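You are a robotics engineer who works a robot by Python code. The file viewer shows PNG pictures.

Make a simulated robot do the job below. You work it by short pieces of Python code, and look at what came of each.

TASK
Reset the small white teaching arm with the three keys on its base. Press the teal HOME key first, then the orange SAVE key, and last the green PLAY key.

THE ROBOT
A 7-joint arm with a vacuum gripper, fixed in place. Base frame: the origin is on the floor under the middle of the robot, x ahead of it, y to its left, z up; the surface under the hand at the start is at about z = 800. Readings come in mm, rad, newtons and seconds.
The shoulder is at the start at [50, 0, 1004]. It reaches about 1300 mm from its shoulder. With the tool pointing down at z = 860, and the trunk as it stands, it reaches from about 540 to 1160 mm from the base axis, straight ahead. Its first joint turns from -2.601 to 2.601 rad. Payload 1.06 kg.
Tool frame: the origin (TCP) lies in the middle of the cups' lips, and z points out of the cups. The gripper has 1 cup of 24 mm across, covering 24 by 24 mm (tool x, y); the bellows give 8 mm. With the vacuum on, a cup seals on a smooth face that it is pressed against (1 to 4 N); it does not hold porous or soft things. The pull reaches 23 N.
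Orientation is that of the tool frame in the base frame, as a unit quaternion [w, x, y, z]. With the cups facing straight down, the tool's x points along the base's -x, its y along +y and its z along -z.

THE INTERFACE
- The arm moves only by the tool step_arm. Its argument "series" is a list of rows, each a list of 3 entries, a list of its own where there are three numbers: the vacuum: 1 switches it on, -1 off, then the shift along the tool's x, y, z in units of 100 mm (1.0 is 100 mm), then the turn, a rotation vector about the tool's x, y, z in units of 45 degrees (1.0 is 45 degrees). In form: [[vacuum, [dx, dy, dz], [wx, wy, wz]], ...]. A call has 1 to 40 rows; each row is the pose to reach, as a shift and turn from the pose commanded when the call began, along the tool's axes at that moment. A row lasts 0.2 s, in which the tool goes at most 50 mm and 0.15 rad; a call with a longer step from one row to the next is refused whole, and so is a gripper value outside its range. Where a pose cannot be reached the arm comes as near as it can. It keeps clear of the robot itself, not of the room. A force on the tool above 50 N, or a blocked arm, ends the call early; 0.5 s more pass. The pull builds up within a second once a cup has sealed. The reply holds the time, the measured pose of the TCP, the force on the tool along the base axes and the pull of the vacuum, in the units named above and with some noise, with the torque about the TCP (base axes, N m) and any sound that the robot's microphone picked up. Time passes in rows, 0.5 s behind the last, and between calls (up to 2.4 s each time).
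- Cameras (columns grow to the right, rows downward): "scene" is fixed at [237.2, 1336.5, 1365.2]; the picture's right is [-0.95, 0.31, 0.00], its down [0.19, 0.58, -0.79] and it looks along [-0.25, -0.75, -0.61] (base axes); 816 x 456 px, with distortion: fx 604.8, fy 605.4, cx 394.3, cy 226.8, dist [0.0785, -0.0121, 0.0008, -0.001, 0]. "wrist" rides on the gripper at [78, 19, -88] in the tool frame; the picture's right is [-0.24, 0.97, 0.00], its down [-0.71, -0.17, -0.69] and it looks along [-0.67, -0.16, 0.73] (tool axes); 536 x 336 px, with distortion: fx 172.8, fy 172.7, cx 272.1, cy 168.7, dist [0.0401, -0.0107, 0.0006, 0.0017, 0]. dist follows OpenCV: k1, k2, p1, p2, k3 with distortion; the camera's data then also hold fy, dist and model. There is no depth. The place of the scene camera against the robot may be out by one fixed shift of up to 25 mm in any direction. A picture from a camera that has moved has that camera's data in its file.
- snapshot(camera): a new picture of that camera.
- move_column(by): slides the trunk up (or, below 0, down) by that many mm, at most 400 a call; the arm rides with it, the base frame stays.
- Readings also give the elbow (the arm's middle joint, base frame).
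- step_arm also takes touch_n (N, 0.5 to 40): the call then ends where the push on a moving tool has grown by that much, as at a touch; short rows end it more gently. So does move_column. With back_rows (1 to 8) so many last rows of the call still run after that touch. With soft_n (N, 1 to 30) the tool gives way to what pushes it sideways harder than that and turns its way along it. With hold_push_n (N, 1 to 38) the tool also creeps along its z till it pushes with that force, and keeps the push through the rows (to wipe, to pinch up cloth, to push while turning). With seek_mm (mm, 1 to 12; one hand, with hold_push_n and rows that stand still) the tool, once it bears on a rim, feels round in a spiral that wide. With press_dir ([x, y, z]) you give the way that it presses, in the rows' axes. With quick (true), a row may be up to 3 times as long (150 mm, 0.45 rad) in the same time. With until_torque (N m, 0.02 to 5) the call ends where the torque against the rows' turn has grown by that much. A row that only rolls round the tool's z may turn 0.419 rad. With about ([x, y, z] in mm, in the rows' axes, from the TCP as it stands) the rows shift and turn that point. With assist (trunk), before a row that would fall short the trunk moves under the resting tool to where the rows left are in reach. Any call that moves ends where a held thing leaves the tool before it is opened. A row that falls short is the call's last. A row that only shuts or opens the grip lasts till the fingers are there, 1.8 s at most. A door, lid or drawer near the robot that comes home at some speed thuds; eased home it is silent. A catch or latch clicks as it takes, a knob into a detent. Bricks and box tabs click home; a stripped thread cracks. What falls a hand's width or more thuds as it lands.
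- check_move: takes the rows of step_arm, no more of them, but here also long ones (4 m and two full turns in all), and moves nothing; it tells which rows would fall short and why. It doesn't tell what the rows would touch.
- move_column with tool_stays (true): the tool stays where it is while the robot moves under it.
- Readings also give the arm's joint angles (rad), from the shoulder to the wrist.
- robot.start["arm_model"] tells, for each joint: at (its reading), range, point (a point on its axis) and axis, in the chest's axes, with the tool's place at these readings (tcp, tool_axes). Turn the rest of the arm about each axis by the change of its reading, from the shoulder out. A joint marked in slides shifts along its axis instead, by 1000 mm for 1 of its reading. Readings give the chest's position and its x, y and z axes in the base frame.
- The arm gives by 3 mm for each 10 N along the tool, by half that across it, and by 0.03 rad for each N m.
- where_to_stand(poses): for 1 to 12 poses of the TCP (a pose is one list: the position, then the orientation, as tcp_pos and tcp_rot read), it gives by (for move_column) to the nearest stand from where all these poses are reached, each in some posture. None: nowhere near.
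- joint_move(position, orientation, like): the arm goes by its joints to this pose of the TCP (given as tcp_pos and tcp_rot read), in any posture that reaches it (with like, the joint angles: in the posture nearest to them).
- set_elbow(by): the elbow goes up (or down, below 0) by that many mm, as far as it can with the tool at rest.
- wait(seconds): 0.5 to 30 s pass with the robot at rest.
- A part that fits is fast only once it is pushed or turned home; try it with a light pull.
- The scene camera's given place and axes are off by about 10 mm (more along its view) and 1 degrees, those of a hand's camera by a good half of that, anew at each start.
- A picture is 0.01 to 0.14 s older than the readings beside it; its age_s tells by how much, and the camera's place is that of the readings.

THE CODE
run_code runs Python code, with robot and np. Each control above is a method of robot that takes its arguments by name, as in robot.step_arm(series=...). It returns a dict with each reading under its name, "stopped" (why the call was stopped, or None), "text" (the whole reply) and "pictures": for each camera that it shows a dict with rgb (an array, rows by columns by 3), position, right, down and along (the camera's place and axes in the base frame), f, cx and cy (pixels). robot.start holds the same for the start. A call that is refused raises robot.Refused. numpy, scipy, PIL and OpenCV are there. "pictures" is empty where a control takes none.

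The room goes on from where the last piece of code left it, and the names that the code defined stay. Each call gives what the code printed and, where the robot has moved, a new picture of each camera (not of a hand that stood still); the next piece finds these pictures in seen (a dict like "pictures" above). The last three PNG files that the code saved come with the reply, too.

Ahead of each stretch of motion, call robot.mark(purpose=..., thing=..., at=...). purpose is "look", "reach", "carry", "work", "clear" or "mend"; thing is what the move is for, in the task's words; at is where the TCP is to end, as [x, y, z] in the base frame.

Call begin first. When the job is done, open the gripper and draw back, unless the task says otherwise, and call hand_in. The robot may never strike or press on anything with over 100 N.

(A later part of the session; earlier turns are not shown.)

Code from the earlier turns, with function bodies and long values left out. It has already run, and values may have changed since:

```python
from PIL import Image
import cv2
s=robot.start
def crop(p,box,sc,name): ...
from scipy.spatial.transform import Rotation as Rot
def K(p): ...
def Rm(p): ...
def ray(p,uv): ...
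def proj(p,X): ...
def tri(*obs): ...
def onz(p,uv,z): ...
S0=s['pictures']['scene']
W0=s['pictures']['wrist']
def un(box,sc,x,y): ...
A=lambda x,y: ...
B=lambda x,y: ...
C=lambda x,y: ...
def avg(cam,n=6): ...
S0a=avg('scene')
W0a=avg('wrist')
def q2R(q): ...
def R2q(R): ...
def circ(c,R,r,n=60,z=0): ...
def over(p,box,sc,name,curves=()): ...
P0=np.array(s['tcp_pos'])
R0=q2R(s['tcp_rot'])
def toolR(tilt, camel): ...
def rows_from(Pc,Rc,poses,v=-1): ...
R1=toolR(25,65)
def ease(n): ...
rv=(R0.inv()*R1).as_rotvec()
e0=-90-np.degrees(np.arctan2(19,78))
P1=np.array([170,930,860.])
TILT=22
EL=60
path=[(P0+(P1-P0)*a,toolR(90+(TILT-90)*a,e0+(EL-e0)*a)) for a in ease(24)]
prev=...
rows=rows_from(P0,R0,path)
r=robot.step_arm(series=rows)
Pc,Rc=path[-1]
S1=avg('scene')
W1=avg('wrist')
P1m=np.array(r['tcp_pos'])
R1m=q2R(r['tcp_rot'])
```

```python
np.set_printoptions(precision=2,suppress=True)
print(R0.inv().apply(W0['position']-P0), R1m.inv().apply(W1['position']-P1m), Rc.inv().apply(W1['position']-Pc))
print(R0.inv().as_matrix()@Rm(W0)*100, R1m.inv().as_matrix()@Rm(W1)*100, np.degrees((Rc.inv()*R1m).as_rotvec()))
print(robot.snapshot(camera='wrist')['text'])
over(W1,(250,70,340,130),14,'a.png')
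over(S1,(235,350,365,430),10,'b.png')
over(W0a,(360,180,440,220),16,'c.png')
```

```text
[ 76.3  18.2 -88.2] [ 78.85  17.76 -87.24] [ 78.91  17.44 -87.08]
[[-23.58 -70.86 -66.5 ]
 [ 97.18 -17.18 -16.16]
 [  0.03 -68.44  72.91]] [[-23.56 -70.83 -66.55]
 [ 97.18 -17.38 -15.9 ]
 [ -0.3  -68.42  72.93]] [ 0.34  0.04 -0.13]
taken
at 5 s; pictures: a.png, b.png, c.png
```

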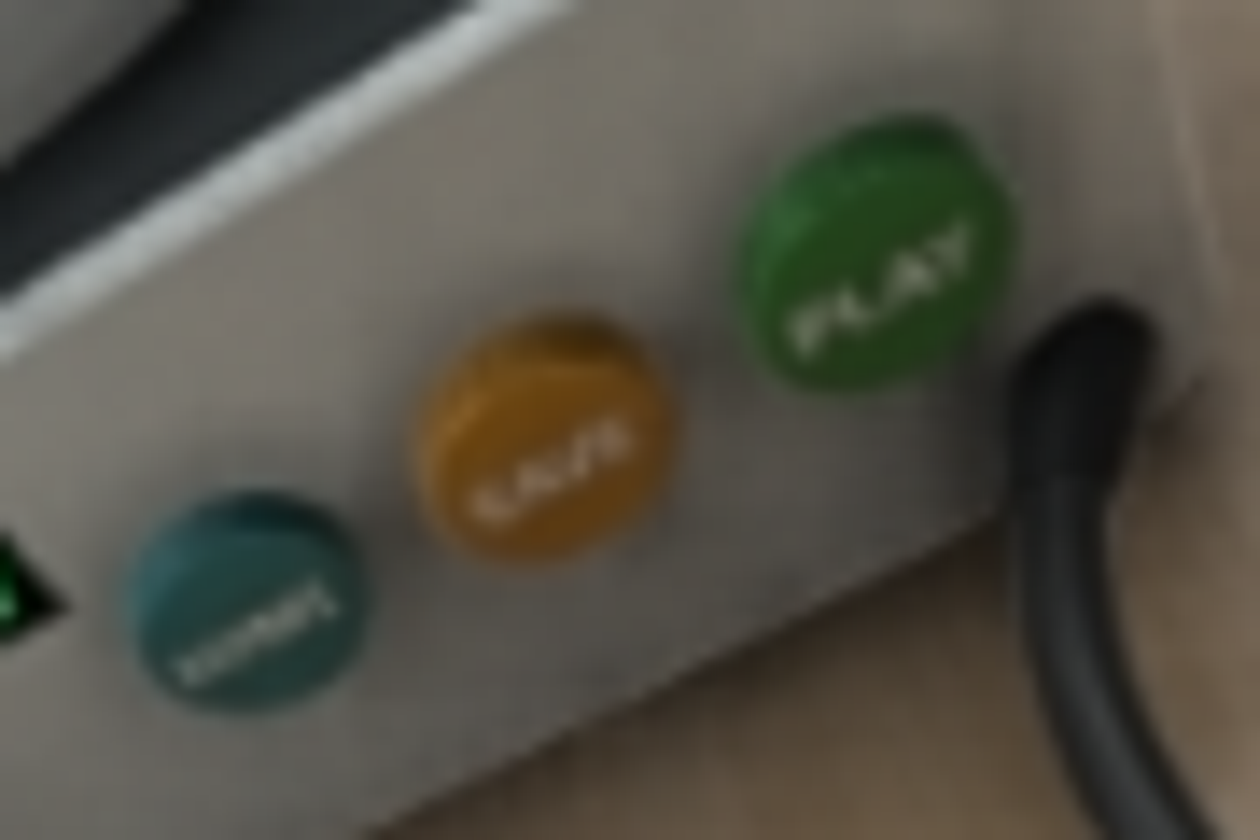

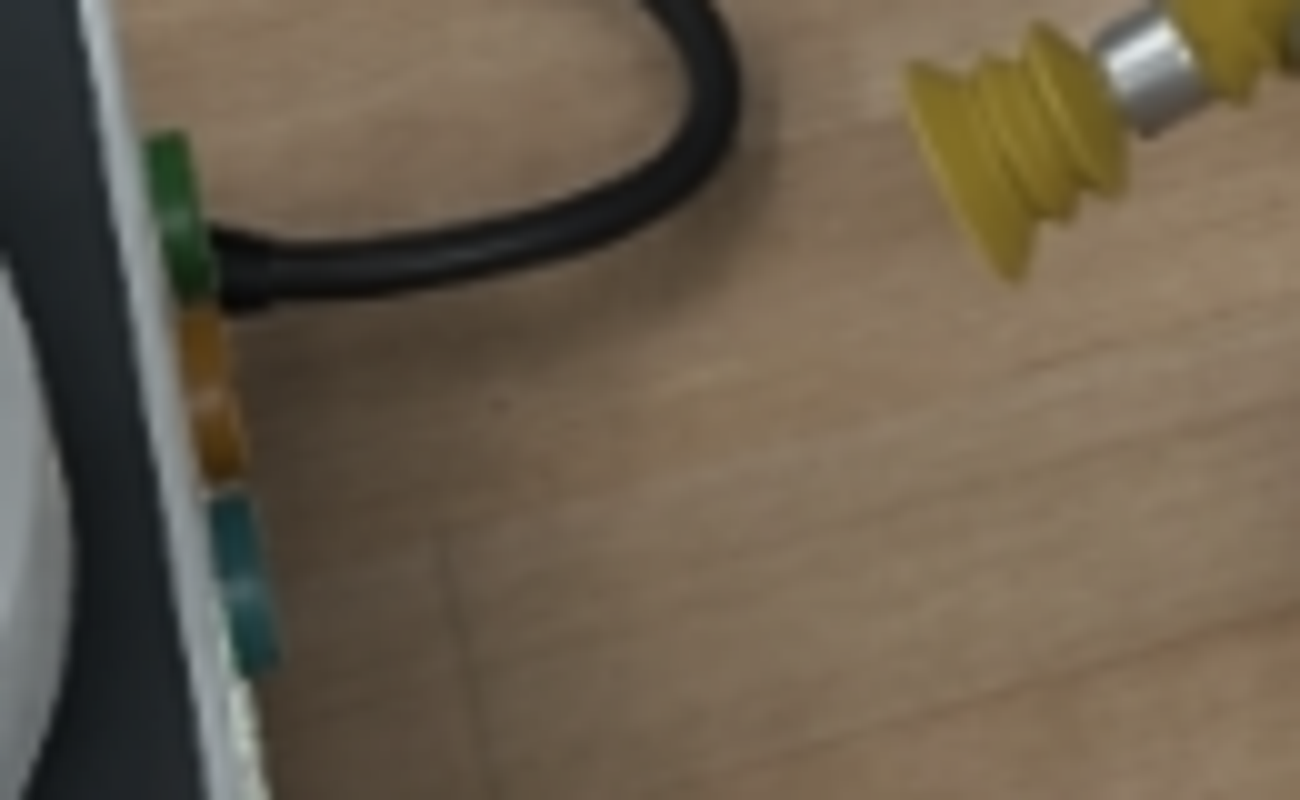

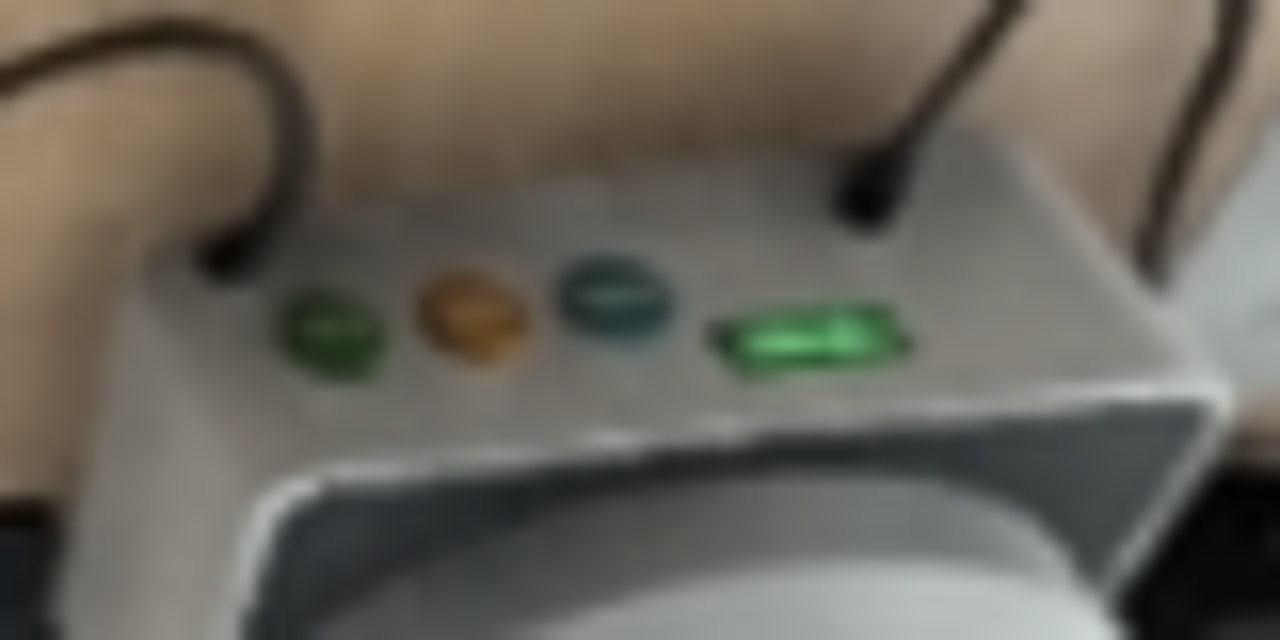

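```python
from scipy.optimize import least_squares
Mw=Rot.from_matrix(R0.inv().as_matrix()@Rm(W0)); Tw=np.array([78,19,-88.])
Ms=Rot.from_matrix(Rm(S0))
def mk(base,pos,R):
    p=dict(base);M=R.as_matrix();p.update(position=pos,right=M[:,0],down=M[:,1],along=M[:,2]);return p
a14=lambda x,y:un((250,70),14,x,y); s10=lambda x,y:un((235,350),10,x,y); c16=lambda x,y:un((360,180),16,x,y); b6=lambda x,y:un((180,30),6,x,y); s5=lambda x,y:un((200,290),5,x,y)
poses=[(P0,R0),(P1m,R1m)]
obs={'teal':[('s',s10(268,582),.5),(0,c16(613,294),.4),(1,a14(255,632),.4)],
'orange':[('s',s10(236,388),.5),(0,c16(469,311),.4),(1,a14(553,468),.4)],
'green':[('s',s10(200,218),.5),(0,c16(328,325),.4),(1,a14(882,285),.4)],
'disp':[(0,c16(808,340),.5),(1,b6(362,520),.5)],
'spot':[('s',s10(500,402),.5),(1,b6(848,629),.5)],
'seam1':[('s',s10(440,535),1.5),(1,b6(757,627),1.5)],
'seam2':[('s',s5(428,720),1.5),(1,b6(570,706),1.5)],
'plug':[('s',s10(215,270),1.5),(0,c16(225,255),1),(1,a14(1095,345),1.5)],
'sdtip':[('s',(385,243),1),(0,C(930,466),.7)],
't1':[('s',(427,229),1.2),(0,C(955,421),1)],'t2':[('s',(463,289),1.5),(0,C(1137,386),1)],'t3':[('s',(597,258),1.2),(0,C(1213,36),1)],'t4':[('s',(548,205),1.2),(0,C(928,120),1)],
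'tc':[('s',(517,128),1),(0,C(369,42),1)]}
cups=[(0,un((490,0),10,431,283)),(1,s10(961,172))]
def solve():
    names=list(obs);n=len(poses)
    def cams(x):
        c={'s':mk(S0,S0['position']+x[0:3],Rot.from_rotvec(x[3:6])*Ms)};tp=[]
        for i,(P,R) in enumerate(poses):
            e=x[12+6*i:18+6*i];P=P+e[:3];R=Rot.from_rotvec(e[3:])*R;tp.append(P)
            c[i]=mk(W0,P+R.apply(Tw+x[6:9]),R*Rot.from_rotvec(x[9:12])*Mw)
        return c,tp
    def f(x):
        c,tp=cams(x);X=x[12+6*n:].reshape(-1,3);res=[x[0:3]/14,x[3:6]/.012,x[6:9]/4,x[9:12]/.007]
        for i in range(n): e=x[12+6*i:18+6*i];res+=[e[:3]/.5,e[3:]/.003]
        for nm,Xi in zip(names,X):
            for k,uv,sg in obs[nm]: res.append((proj(c[k],Xi)[0]-uv)/sg)
        for i,uv in cups: res.append((proj(c['s'],tp[i])[0]-uv)/.5)
        res.append((proj(c[0],tp[0])[0]-(274.4,167.5))/.4)
        D=dict(zip(names,X))
        res.append(np.array([(D['teal'][2]-D['green'][2])/.2,(D['spot'][2]-D['tc'][2])/1,(D['spot'][2]-D['seam1'][2])/.3,(D['spot'][2]-D['seam2'][2])/.3]))
        res.append((D['teal']+D['green']-2*D['orange'])/.2)
        res.append(np.array([D['t1'][2]-D[k][2] for k in('t2','t3','t4')])/1)
        return np.concatenate(res)
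    c,_=cams(np.zeros(12+6*n))
    x0=np.concatenate([np.zeros(12+6*n)]+[tri(*[(c[k],uv) for k,uv,_ in obs[nm]])[0] for nm in names])
    o=least_squares(f,x0,x_scale='jac');cov=np.linalg.inv(o.jac.T@o.jac);sd=np.sqrt(np.diag(cov))
    print('cost',o.cost*2,len(o.fun)-len(o.x),o.x[:3],np.degrees(o.x[3:6]),o.x[6:9],np.degrees(o.x[9:12]))
    X=o.x[12+6*n:].reshape(-1,3)
    for nm,Xi,si in zip(names,X,sd[12+6*n:].reshape(-1,3)): print(nm,Xi,si)
    return cams(o.x)[0],dict(zip(names,X))
cam,D=solve()
Rx=Rot.from_rotvec([0,np.pi/2,0])
cv=[circ(D[k],Rx,8.5) for k in('teal','orange','green')]+[circ(D[k],Rx,8.5,20,4) for k in('teal','orange','green')]
over({**cam[1],'rgb':W1['rgb']},(250,70,340,130),14,'a.png',cv)
over({**cam['s'],'rgb':S1['rgb']},(235,350,365,430),10,'b.png',cv+[circ(P1m,R1m,12)])
over({**cam['s'],'rgb':S1['rgb']},(310,170,560,400),5,'c.png',[circ(P1m,R1m,12),circ(P1m,R1m,20,z=-55),circ(P1m,R1m,32,z=-100),circ(P1m,R1m,40,z=-193)])
```

```text
cost 14.063629575373826 38 [ -7.09  -2.31 -11.01] [ 0.25 -0.54  0.06] [ 1.02 -1.32  0.41] [ 0.08  0.04 -0.03]
teal [244.72 936.22 833.81] [0.89 0.71 0.92]
orange [244.87 912.24 833.81] [0.86 0.66 0.92]
green [245.05 888.29 833.8 ] [0.91 0.72 0.92]
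disp [244.68 959.59 849.5 ] [7.16 3.96 5.82]
spot [218.33 896.48 800.74] [0.91 0.76 1.28]
seam1 [227.09 911.02 800.73] [1.48 1.38 1.3 ]
seam2 [227.31 949.53 800.73] [1.46 1.43 1.3 ]
plug [246.67 877.6  815.34] [1.63 1.31 2.04]
sdtip [ 40.39 699.07 808.68] [1.51 1.7  1.96]
t1 [-16.56 717.71 832.19] [1.66 1.92 1.31]
t2 [-16.7  843.24 832.2 ] [1.7  1.72 1.44]
t3 [-203.18  844.11  832.38] [1.26 1.63 1.42]
t4 [-204.05  716.29  831.84] [1.35 1.72 1.48]
tc [-296.74  445.99  800.76] [1.86 2.93 1.66]
at 5 s; pictures: a.png, b.png, c.png
```

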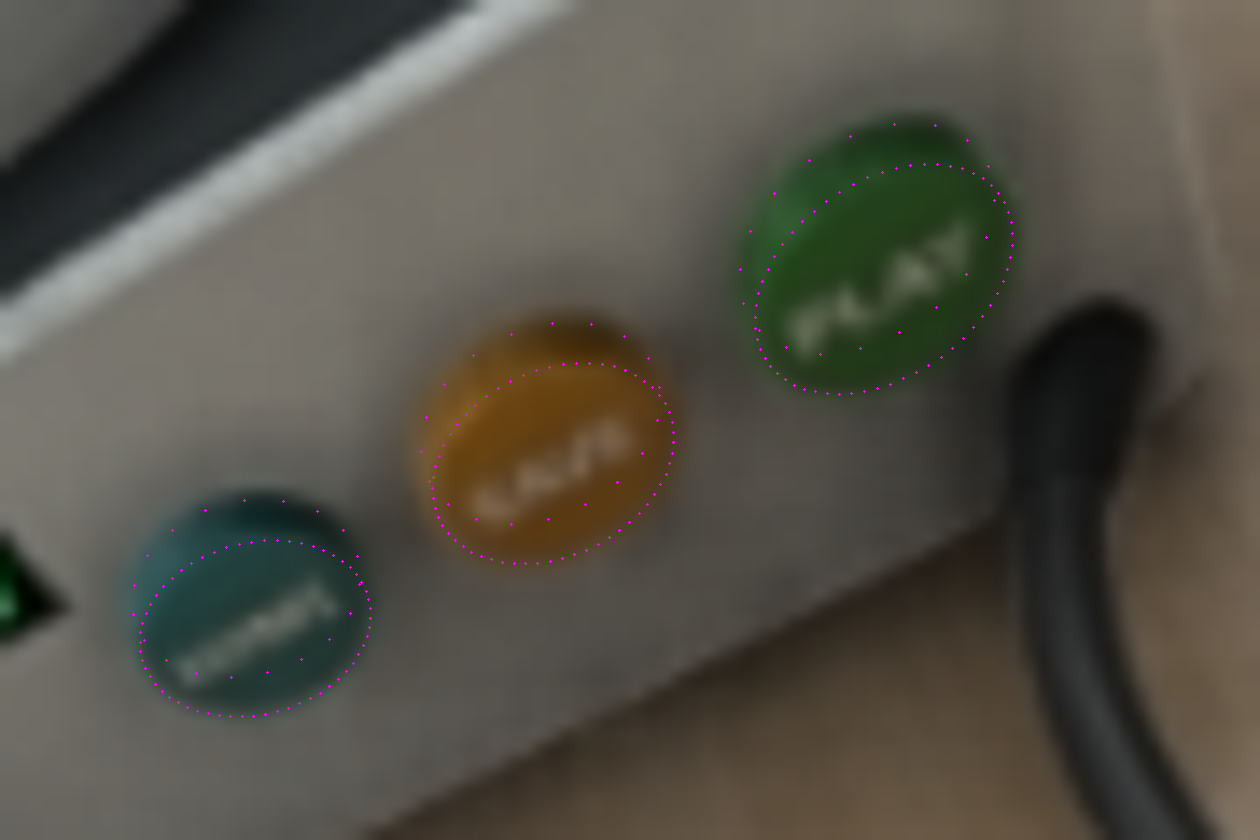

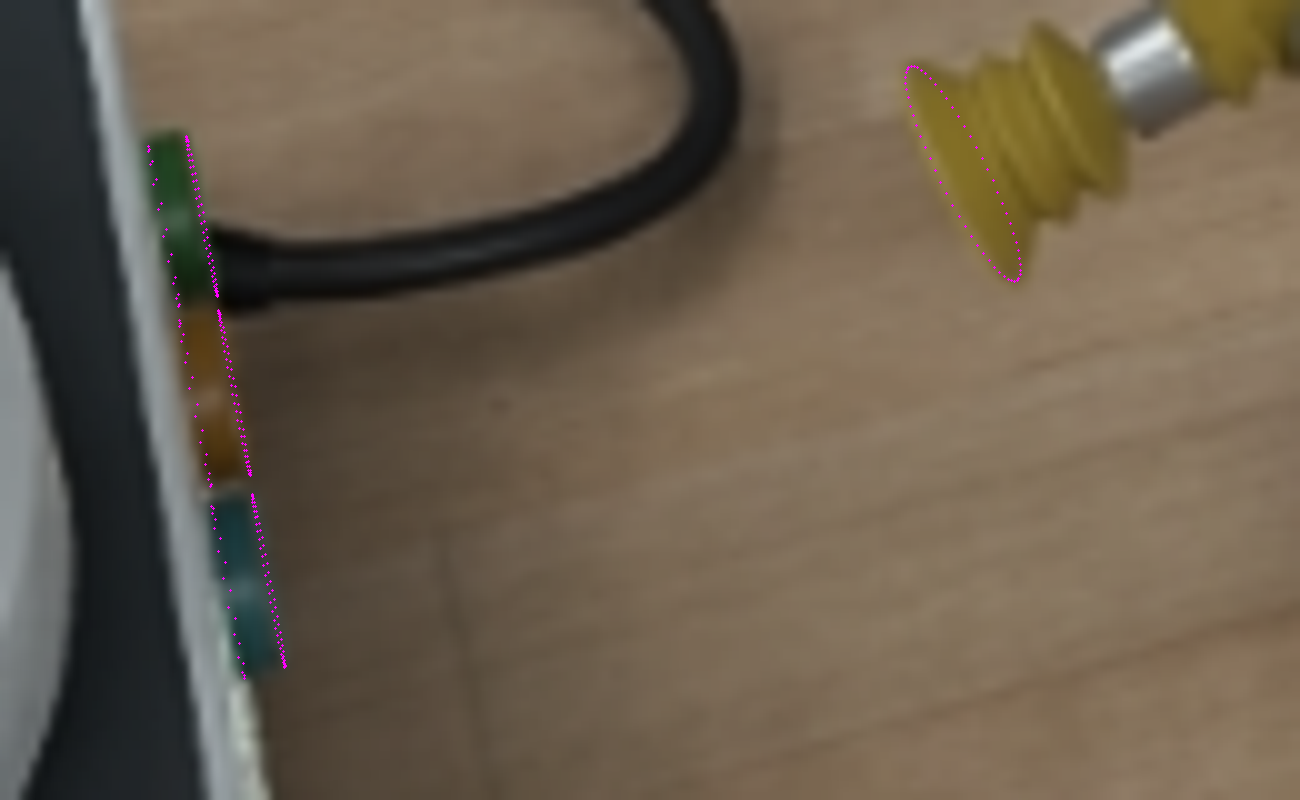

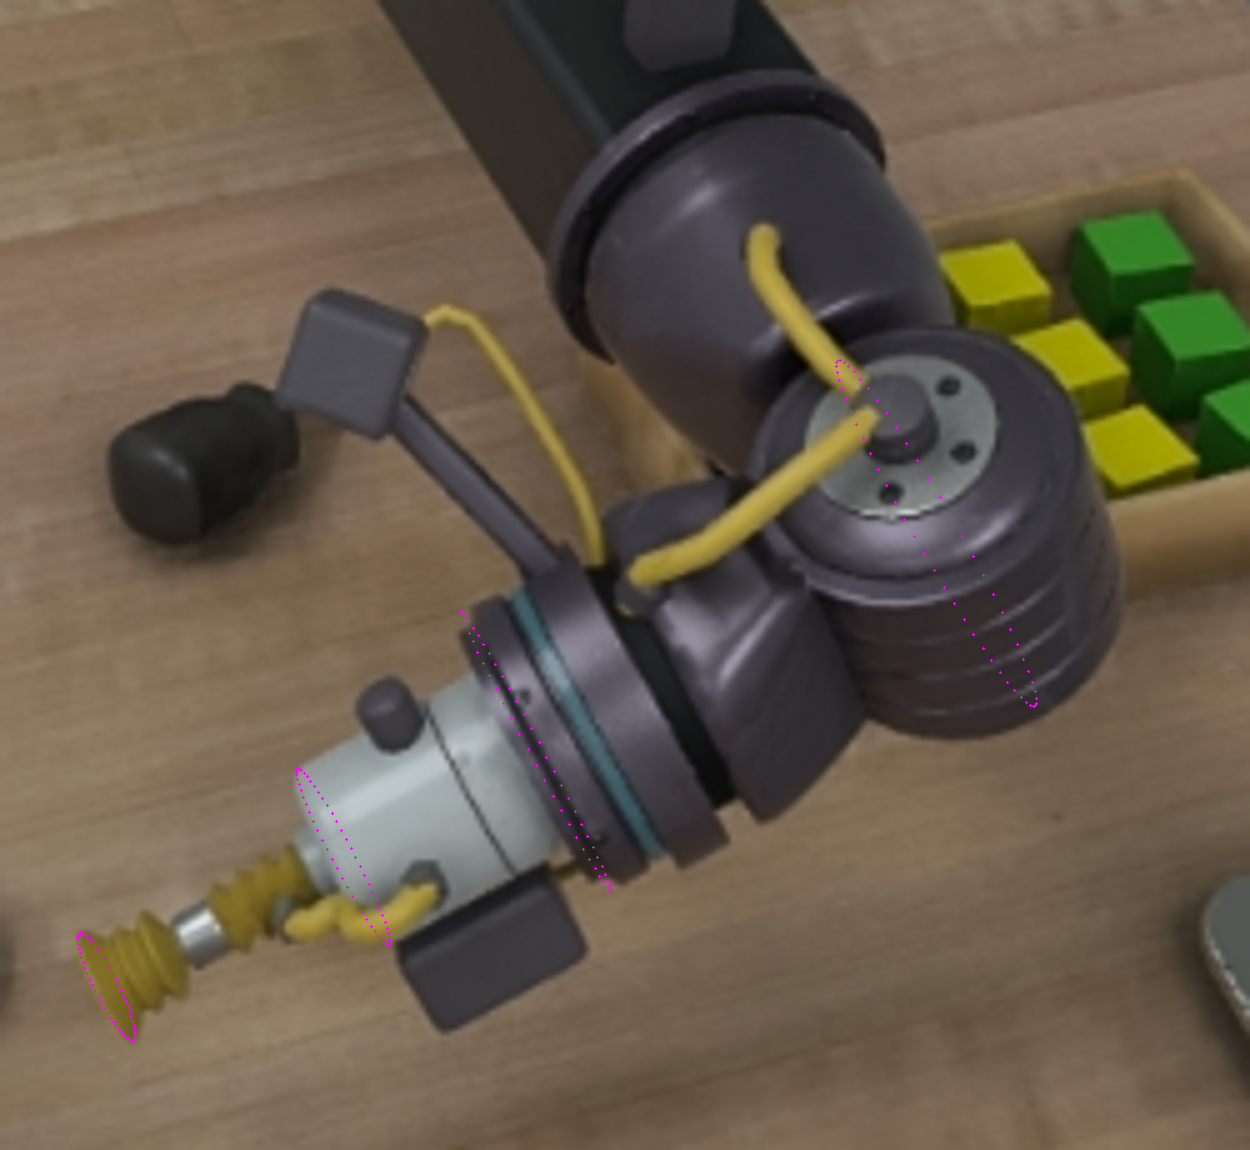

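```python
c5=lambda x,y:un((310,170),5,x,y)
for w in (6,10,14):
    out=[]
    for uv in [(398,955),(440,1032),(587,952),(548,875)]:
        o,d=ray(cam['s'],c5(*uv));o=R1m.inv().apply(o-P1m);d=R1m.inv().apply(d)
        out.append(o+d*(-w-o[1])/d[1])
    print(w,np.array(out).round(0).tolist())
print('plug end',tri((cam['s'],s10(270,272)),(cam[1],a14(1060,470))))
for uv in [(355,720),(345,870),(280,992),(180,860)]: print('cable2',onz(cam[1],b6(*uv),803),onz(cam[1],b6(*uv),814))
for uv in [(875,520),(960,650),(1080,690)]: print('cable1',onz(cam[1],b6(*uv),803),onz(cam[1],b6(*uv),814))
for uv in [(214,300),(190,260),(215,335)]: print('tape',onz(cam[1],uv,800),onz(cam[1],uv,830))
box=np.array([[x,y,z] for x in(-43,-20) for y in(-12,12) for z in(-55,-92)])
for t in (15,18,20,22):
    print(t,[(e,round(toolR(t,e).apply(box)[:,2].min(),1)) for e in (0,10,20,30,45,60)])
```

```text
6 [[-24.0, -6.0, -55.0], [-46.0, -6.0, -54.0], [-46.0, -6.0, -89.0], [-24.0, -6.0, -90.0]]
10 [[-21.0, -10.0, -55.0], [-43.0, -10.0, -54.0], [-43.0, -10.0, -89.0], [-21.0, -10.0, -90.0]]
14 [[-18.0, -14.0, -56.0], [-40.0, -14.0, -55.0], [-40.0, -14.0, -89.0], [-19.0, -14.0, -90.0]]
plug end (array([239.76, 882.2 , 815.34]), [0.4, 0.4])
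cable2 [246.54 996.94 803.  ] [237.29 989.46 814.  ]
cable2 [ 212.61 1003.35  803.  ] [205.75 995.41 814.  ]
cable2 [ 192.34 1021.76  803.  ] [ 186.91 1012.52  814.  ]
cable2 [ 232.47 1047.74  803.  ] [ 224.21 1036.66  814.  ]
cable1 [235.04 886.03 803.  ] [226.59 886.39 814.  ]
cable1 [204.66 882.16 803.  ] [198.36 882.79 814.  ]
cable1 [190.55 869.74 803.  ] [185.25 871.25 814.  ]
tape [  92.03 1046.6   800.  ] [  96.49 1017.18  830.  ]
tape [ 132.75 1082.45  800.  ] [ 129.51 1046.25  830.  ]
tape [  66.45 1045.99  800.  ] [  75.75 1016.69  830.  ]
15 [(0, np.float64(-6.9)), (10, np.float64(-13.1)), (20, np.float64(-18.4)), (30, np.float64(-22.8)), (45, np.float64(-27.3)), (60, np.float64(-28.9))]
18 [(0, np.float64(-3.8)), (10, np.float64(-9.9)), (20, np.float64(-15.2)), (30, np.float64(-19.5)), (45, np.float64(-23.9)), (60, np.float64(-25.5))]
20 [(0, np.float64(-1.7)), (10, np.float64(-7.7)), (20, np.float64(-13.0)), (30, np.float64(-17.3)), (45, np.float64(-21.6)), (60, np.float64(-23.1))]
22 [(0, np.float64(0.4)), (10, np.float64(-5.6)), (20, np.float64(-10.8)), (30, np.float64(-15.0)), (45, np.float64(-19.2)), (60, np.float64(-20.8))]
at 5 s; pictures: none, as the robot has not moved
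```

```python
T2,E2=20,20
Rp=toolR(T2,E2);zt=Rp.apply([0,0,1])
lead=12*np.sin(np.radians(T2))
def contact(k,dy=0,z=828.3): return np.array([245.2-lead,D[k][1]+dy,z])
Pp=contact('teal')-10*zt
path=[(Pc+(Pp-Pc)*a,toolR(TILT+(T2-TILT)*a,EL+(E2-EL)*a)) for a in ease(8)]
rows=rows_from(Pc,Rc,path)
ck=robot.check_move(series=rows+rows_from(Pc,Rc,[(contact('teal')+15*zt,Rp),(contact('green')+15*zt,Rp)]));print(ck['text'])
if 'every row' in ck['text']:
    robot.mark(purpose="reach",thing="teal HOME key",at=Pp.tolist())
    r=robot.step_arm(series=rows);print(r['text'],Pp)
    Pc,Rc=path[-1]
    S2=avg('scene',3);W2=avg('wrist',3)
    P2m=np.array(r['tcp_pos']);R2m=q2R(r['tcp_rot'])
    def wcam(P,R,rgb): return {**mk(W0,P+R.apply(Tw+[1.02,-1.32,.41]),R*Rot.from_rotvec(np.radians([.08,.04,-.03]))*Mw),'rgb':rgb}
    cv=[circ(D[k],Rx,9) for k in('teal','orange','green')]
    over(wcam(P2m,R2m,W2['rgb']),(210,80,350,210),8,'a.png',cv+[circ(P2m,R2m,12)])
    over({**cam['s'],'rgb':S2['rgb']},(235,350,365,440),9,'b.png',cv+[circ(P2m,R2m,12)])
```

```text
every row is in reach
clock: 7.3
tcp_pos: [230.5, 937.0, 830.4]
tcp_rot: [-0.27, 0.722, -0.386, 0.507]
wrist_force: [-0.1, -0.1, 0.2]
ft_torque: [-0.03, 0.0, 0.02]
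pull: 0.1
joint angles: [-1.571, 1.456, 0.234, 0.229, -1.227, -1.534, -0.482]
elbow: [48.2, 838.4, 910.1]
joints allow a turn about the tool's z of: [3.491, -2.443]
trunk travel left (down, up): [-499.0, 211.0]
chest position: [-1.0, 0.0, 1003.4]
chest axes: [[1.0, 0.0, 0.0], [0.0, 1.0, -0.0002], [0.0, 0.0002, 1.0]] [231.7  936.22 831.72]
at 7 s; pictures: scene, wrist, a.png, b.png
```

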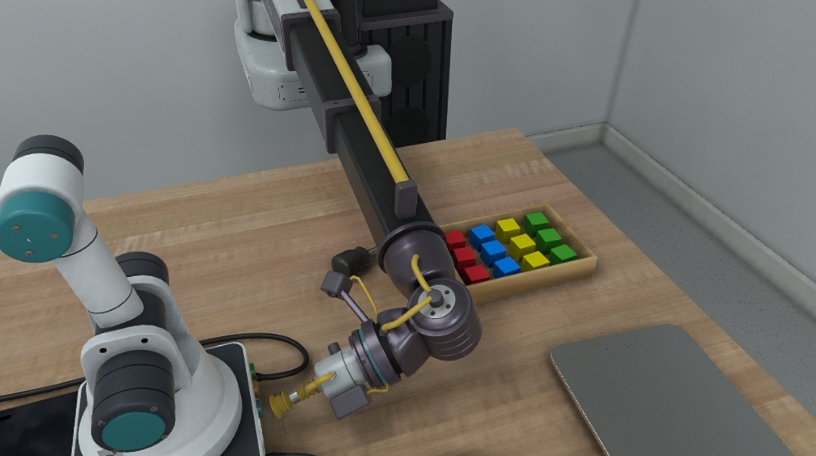

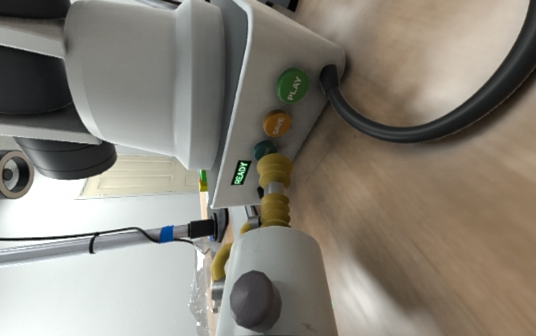

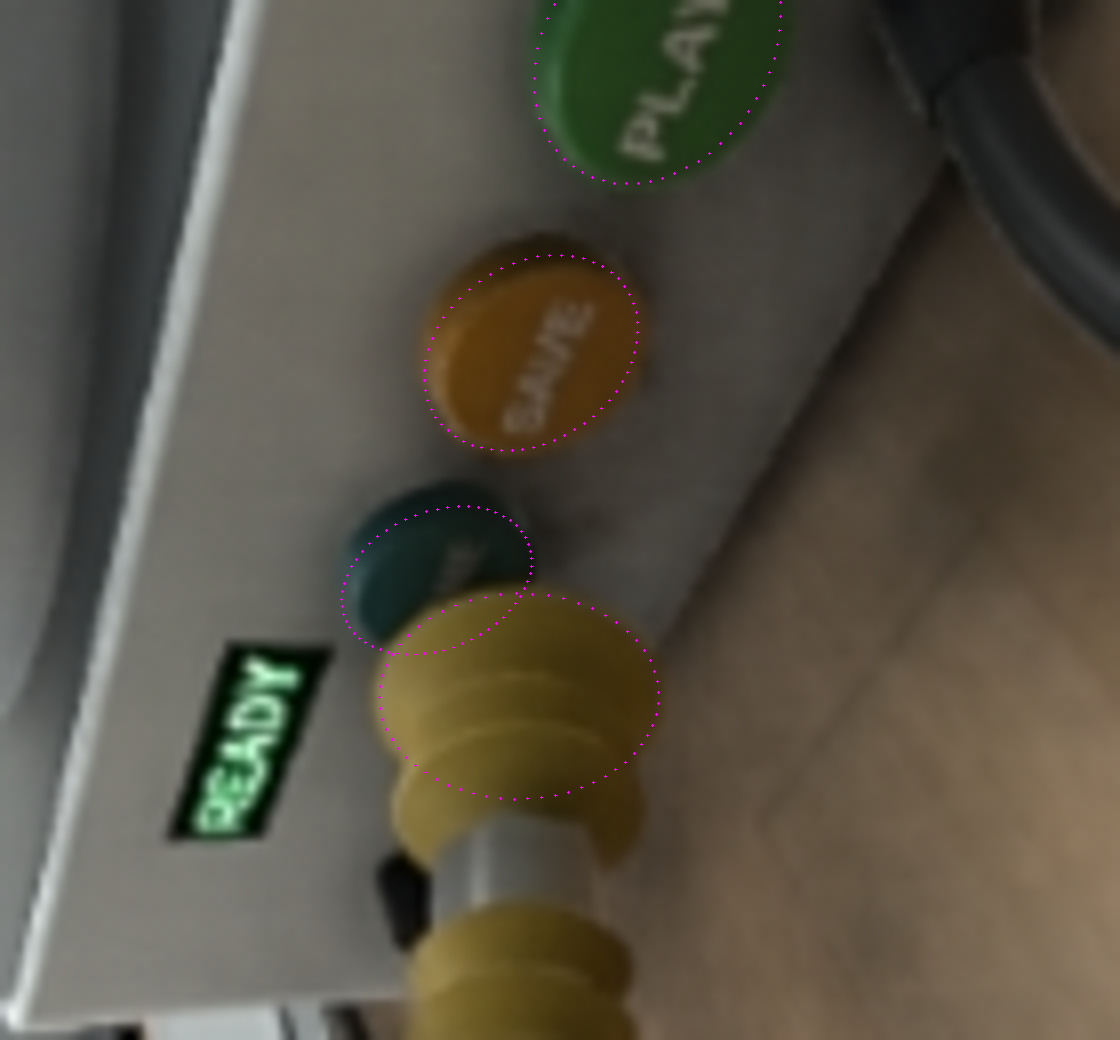

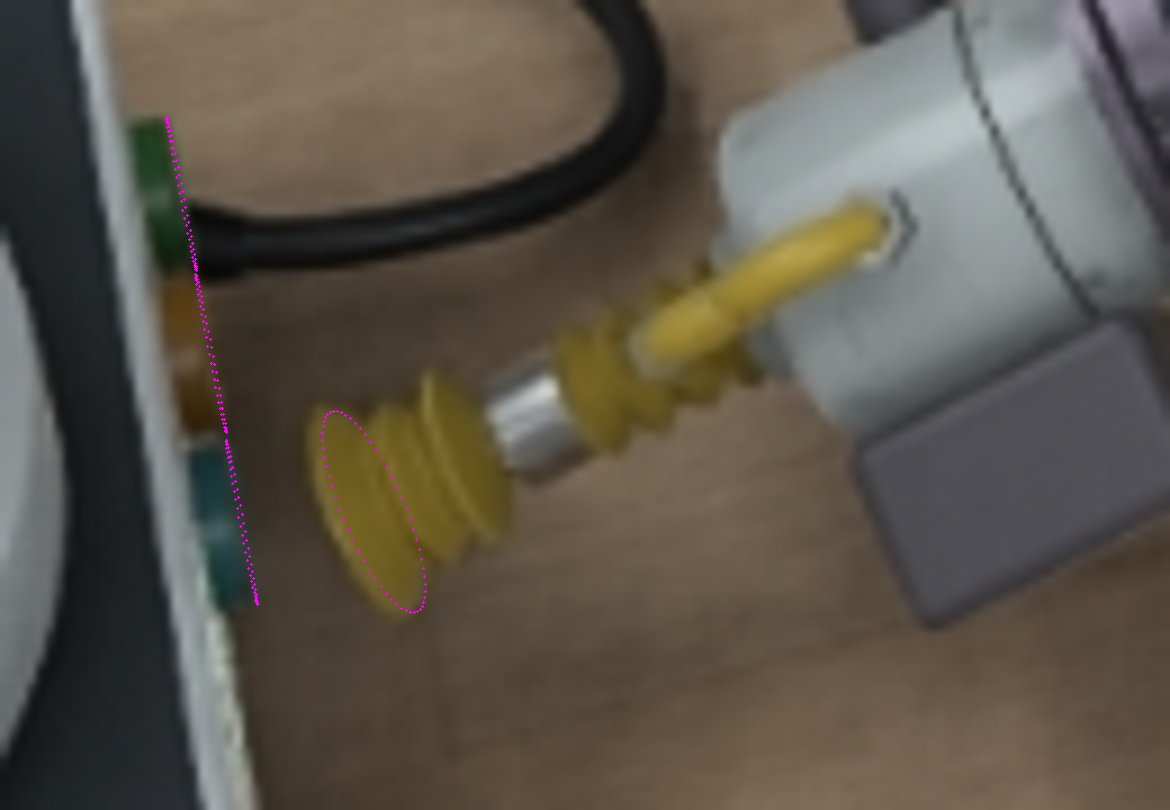

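```python
def press(name,touch=5.5):
    ds=[4,7.5]+list(np.arange(9,25.6,1.5)); e=ds[-1]; ds+=[e-10,e-18]
    robot.mark(purpose="work",thing=name,at=(Pc+13*zt).tolist())
    r=robot.step_arm(series=[[-1,[0,0,d/100],[0,0,0]] for d in ds],touch_n=touch,back_rows=2)
    print(r['text'],r['stopped']);return r
r=press("teal HOME key")
W3=avg('wrist',3)
over(W3,(210,60,350,210),7,'a.png')
```

```text
clock: 11.4
tcp_pos: [245.9, 936.3, 826.7]
tcp_rot: [-0.27, 0.722, -0.386, 0.507]
wrist_force: [-2.8, 0.4, 0.2]
ft_torque: [-0.03, -0.03, -0.01]
pull: 0.0
joint angles: [-1.557, 1.452, 0.234, 0.229, -1.229, -1.518, -0.483]
elbow: [60.3, 837.3, 903.1]
joints allow a turn about the tool's z of: [3.491, -2.443]
a touch in row 15; it went on from row 16
trunk travel left (down, up): [-499.0, 211.0]
chest position: [-1.1, 0.1, 1003.4]
chest axes: [[1.0, -0.0004, 0.0002], [0.0004, 1.0, -0.0003], [-0.0002, 0.0003, 1.0]]
heard: click None
at 11 s; pictures: scene, wrist, a.png
```

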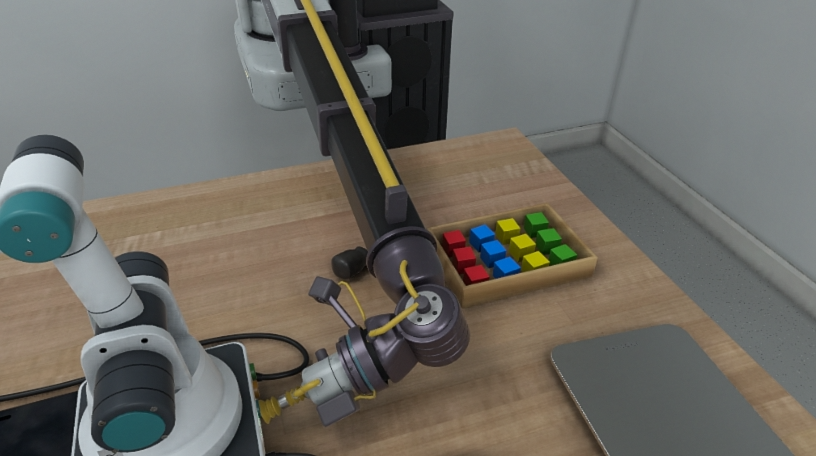

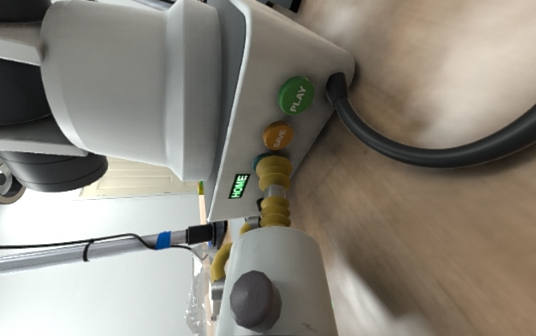

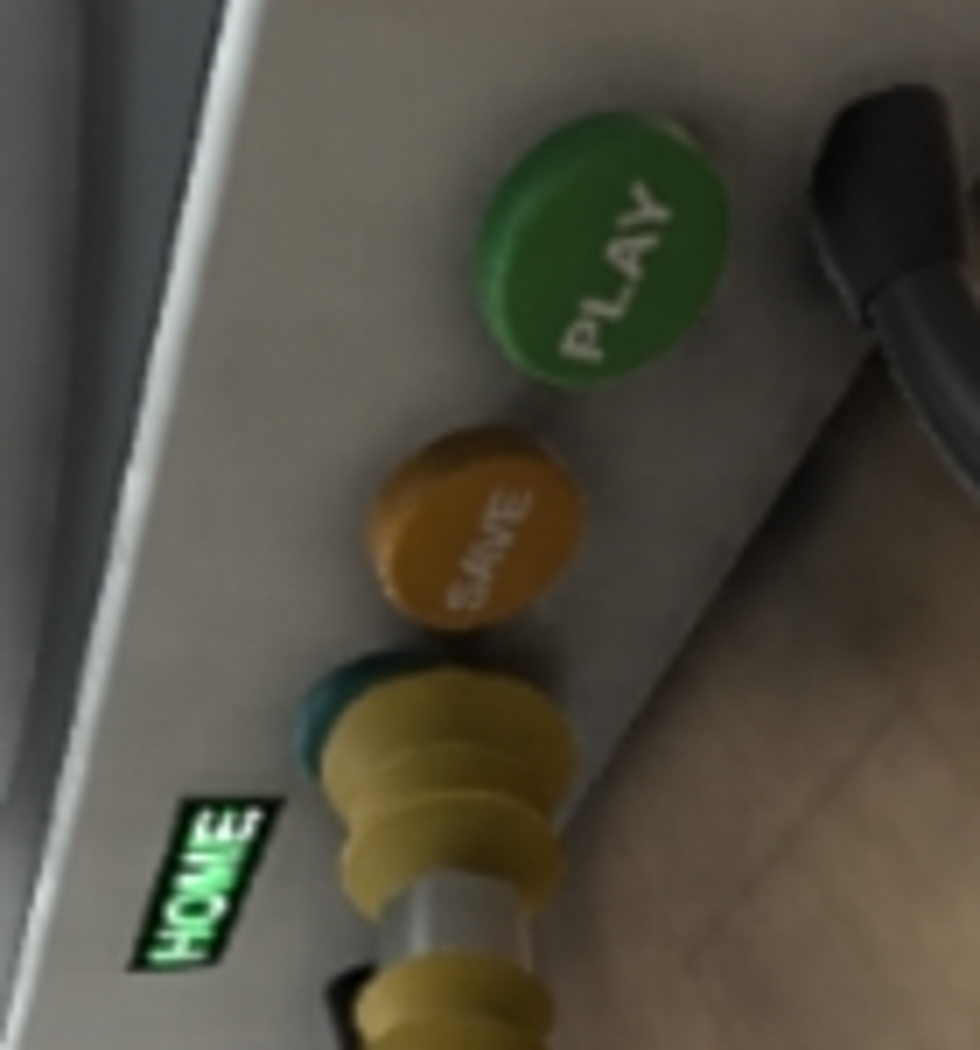

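```python
Pc=Pp+16*zt
Y=np.array([0,1.,0])
Po=contact('orange')-10*zt
robot.mark(purpose="reach",thing="orange SAVE key",at=Po.tolist())
r=robot.step_arm(series=rows_from(Pc,Rp,[(Pp+6*zt,Rp),(Pp+0*zt-4*Y,Rp),(Pp-1*zt-16*Y,Rp),(Po,Rp)]))
print(r['text'],Po);Pc=Po
S4=avg('scene',3);W4=avg('wrist',3)
over(wcam(Pc,Rp,W4['rgb']),(210,80,350,230),7,'a.png',cv+[circ(Pc,Rp,12)])
over({**cam['s'],'rgb':S4['rgb']},(235,350,365,440),9,'b.png',cv+[circ(Pc,Rp,12)])
```

```text
clock: 12.5
tcp_pos: [229.0, 912.9, 831.7]
tcp_rot: [-0.27, 0.722, -0.385, 0.507]
wrist_force: [0.1, 0.6, 0.4]
ft_torque: [0.01, 0.01, -0.01]
pull: 0.0
joint angles: [-1.574, 1.454, 0.222, 0.216, -1.225, -1.534, -0.482]
elbow: [47.8, 812.1, 908.0]
joints allow a turn about the tool's z of: [3.491, -2.443]
trunk travel left (down, up): [-499.0, 211.0]
chest position: [-1.0, 0.0, 1003.4]
chest axes: [[1.0, -0.0001, 0.0], [0.0001, 1.0, -0.0002], [0.0, 0.0002, 1.0]] [231.7  912.24 831.72]
at 13 s; pictures: scene, wrist, a.png, b.png
```

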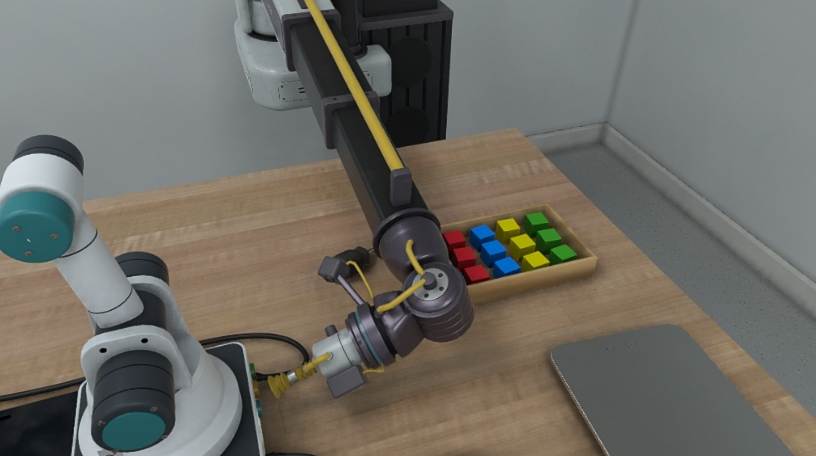

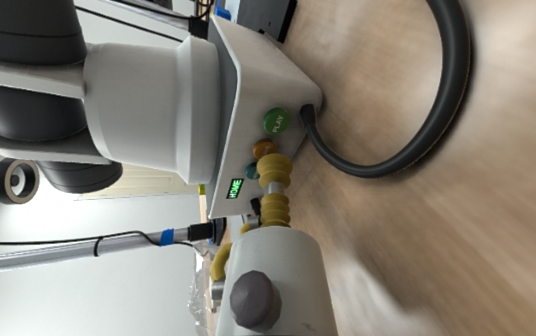

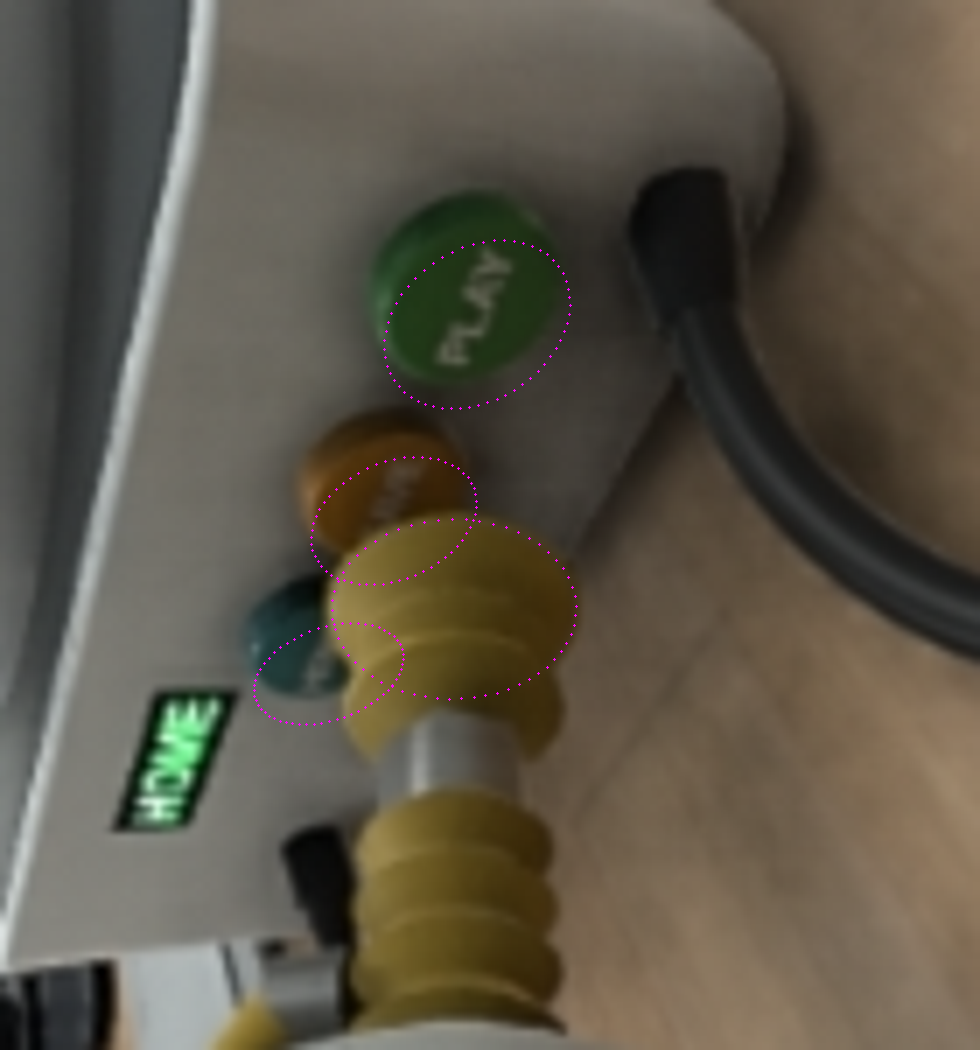

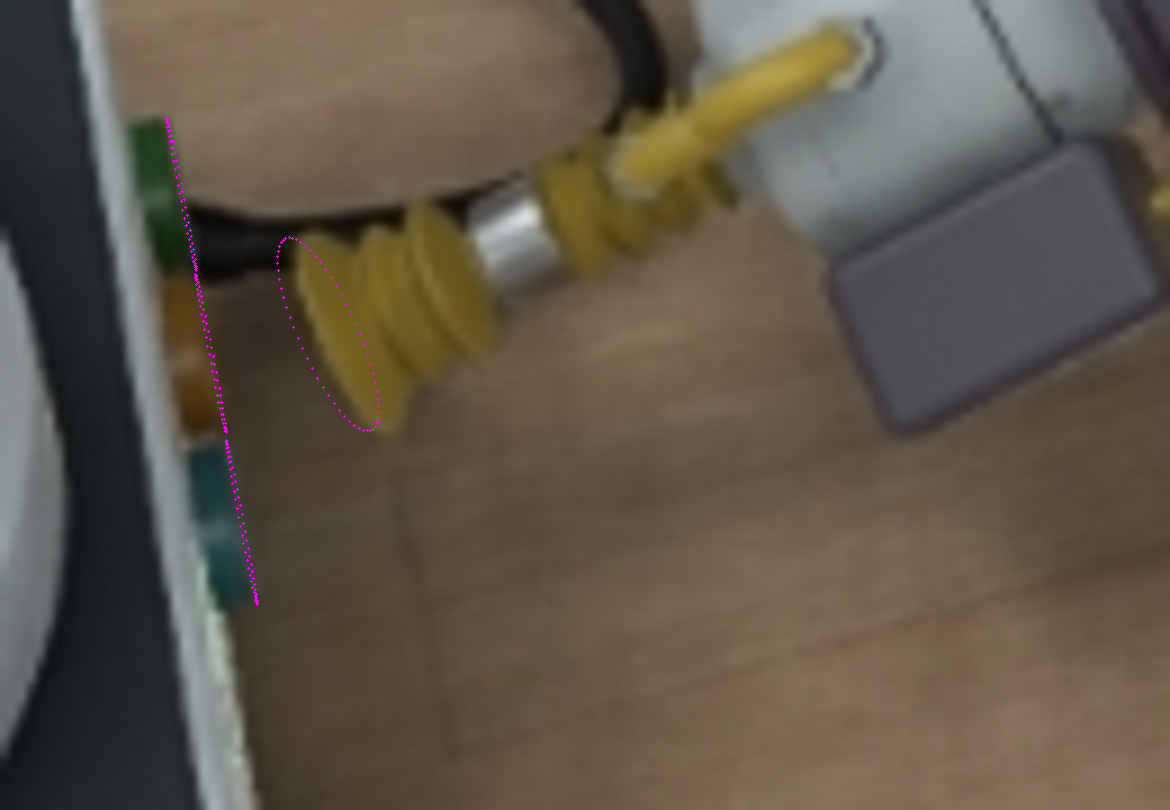

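```python
Pc=np.array([229.3,912.7,831.9])
def press(name,Cc,touch=5.5):
    pts=[Pc+(Cc-2.5*zt-Pc)*a for a in(.5,1)]+[Cc+d*zt for d in np.arange(0,18.1,1.5)]
    pts.append(pts[-1]-22*zt)
    robot.mark(purpose="work",thing=name,at=(Cc+12*zt).tolist())
    r=robot.step_arm(series=rows_from(Pc,Rp,[(p,Rp) for p in pts]),touch_n=touch,back_rows=1)
    print(r['text'],r['stopped'],len(pts));return r
r=press("orange SAVE key",contact('orange'))
S5=avg('scene',3);W5=avg('wrist',3);P5=np.array(r['tcp_pos'])
over(wcam(P5,Rp,W5['rgb']),(210,80,350,230),7,'a.png',cv+[circ(P5,Rp,12)])
over({**cam['s'],'rgb':S5['rgb']},(235,350,365,440),9,'b.png',cv+[circ(P5,Rp,12)])
```

```text
clock: 17.3
tcp_pos: [228.9, 912.6, 831.3]
tcp_rot: [-0.269, 0.722, -0.385, 0.507]
wrist_force: [0.1, -0.4, 0.1]
ft_torque: [-0.03, -0.02, -0.02]
pull: 0.1
joint angles: [-1.574, 1.454, 0.222, 0.216, -1.225, -1.534, -0.48]
elbow: [47.8, 812.1, 908.0]
joints allow a turn about the tool's z of: [3.491, -2.443]
a touch in row 14; it went on from row 16
trunk travel left (down, up): [-499.0, 211.0]
chest position: [-1.0, 0.0, 1003.4]
chest axes: [[1.0, 0.0, 0.0], [0.0, 1.0, -0.0002], [0.0, 0.0002, 1.0]]
heard: click None 16
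at 17 s; pictures: scene, wrist, a.png, b.png
```

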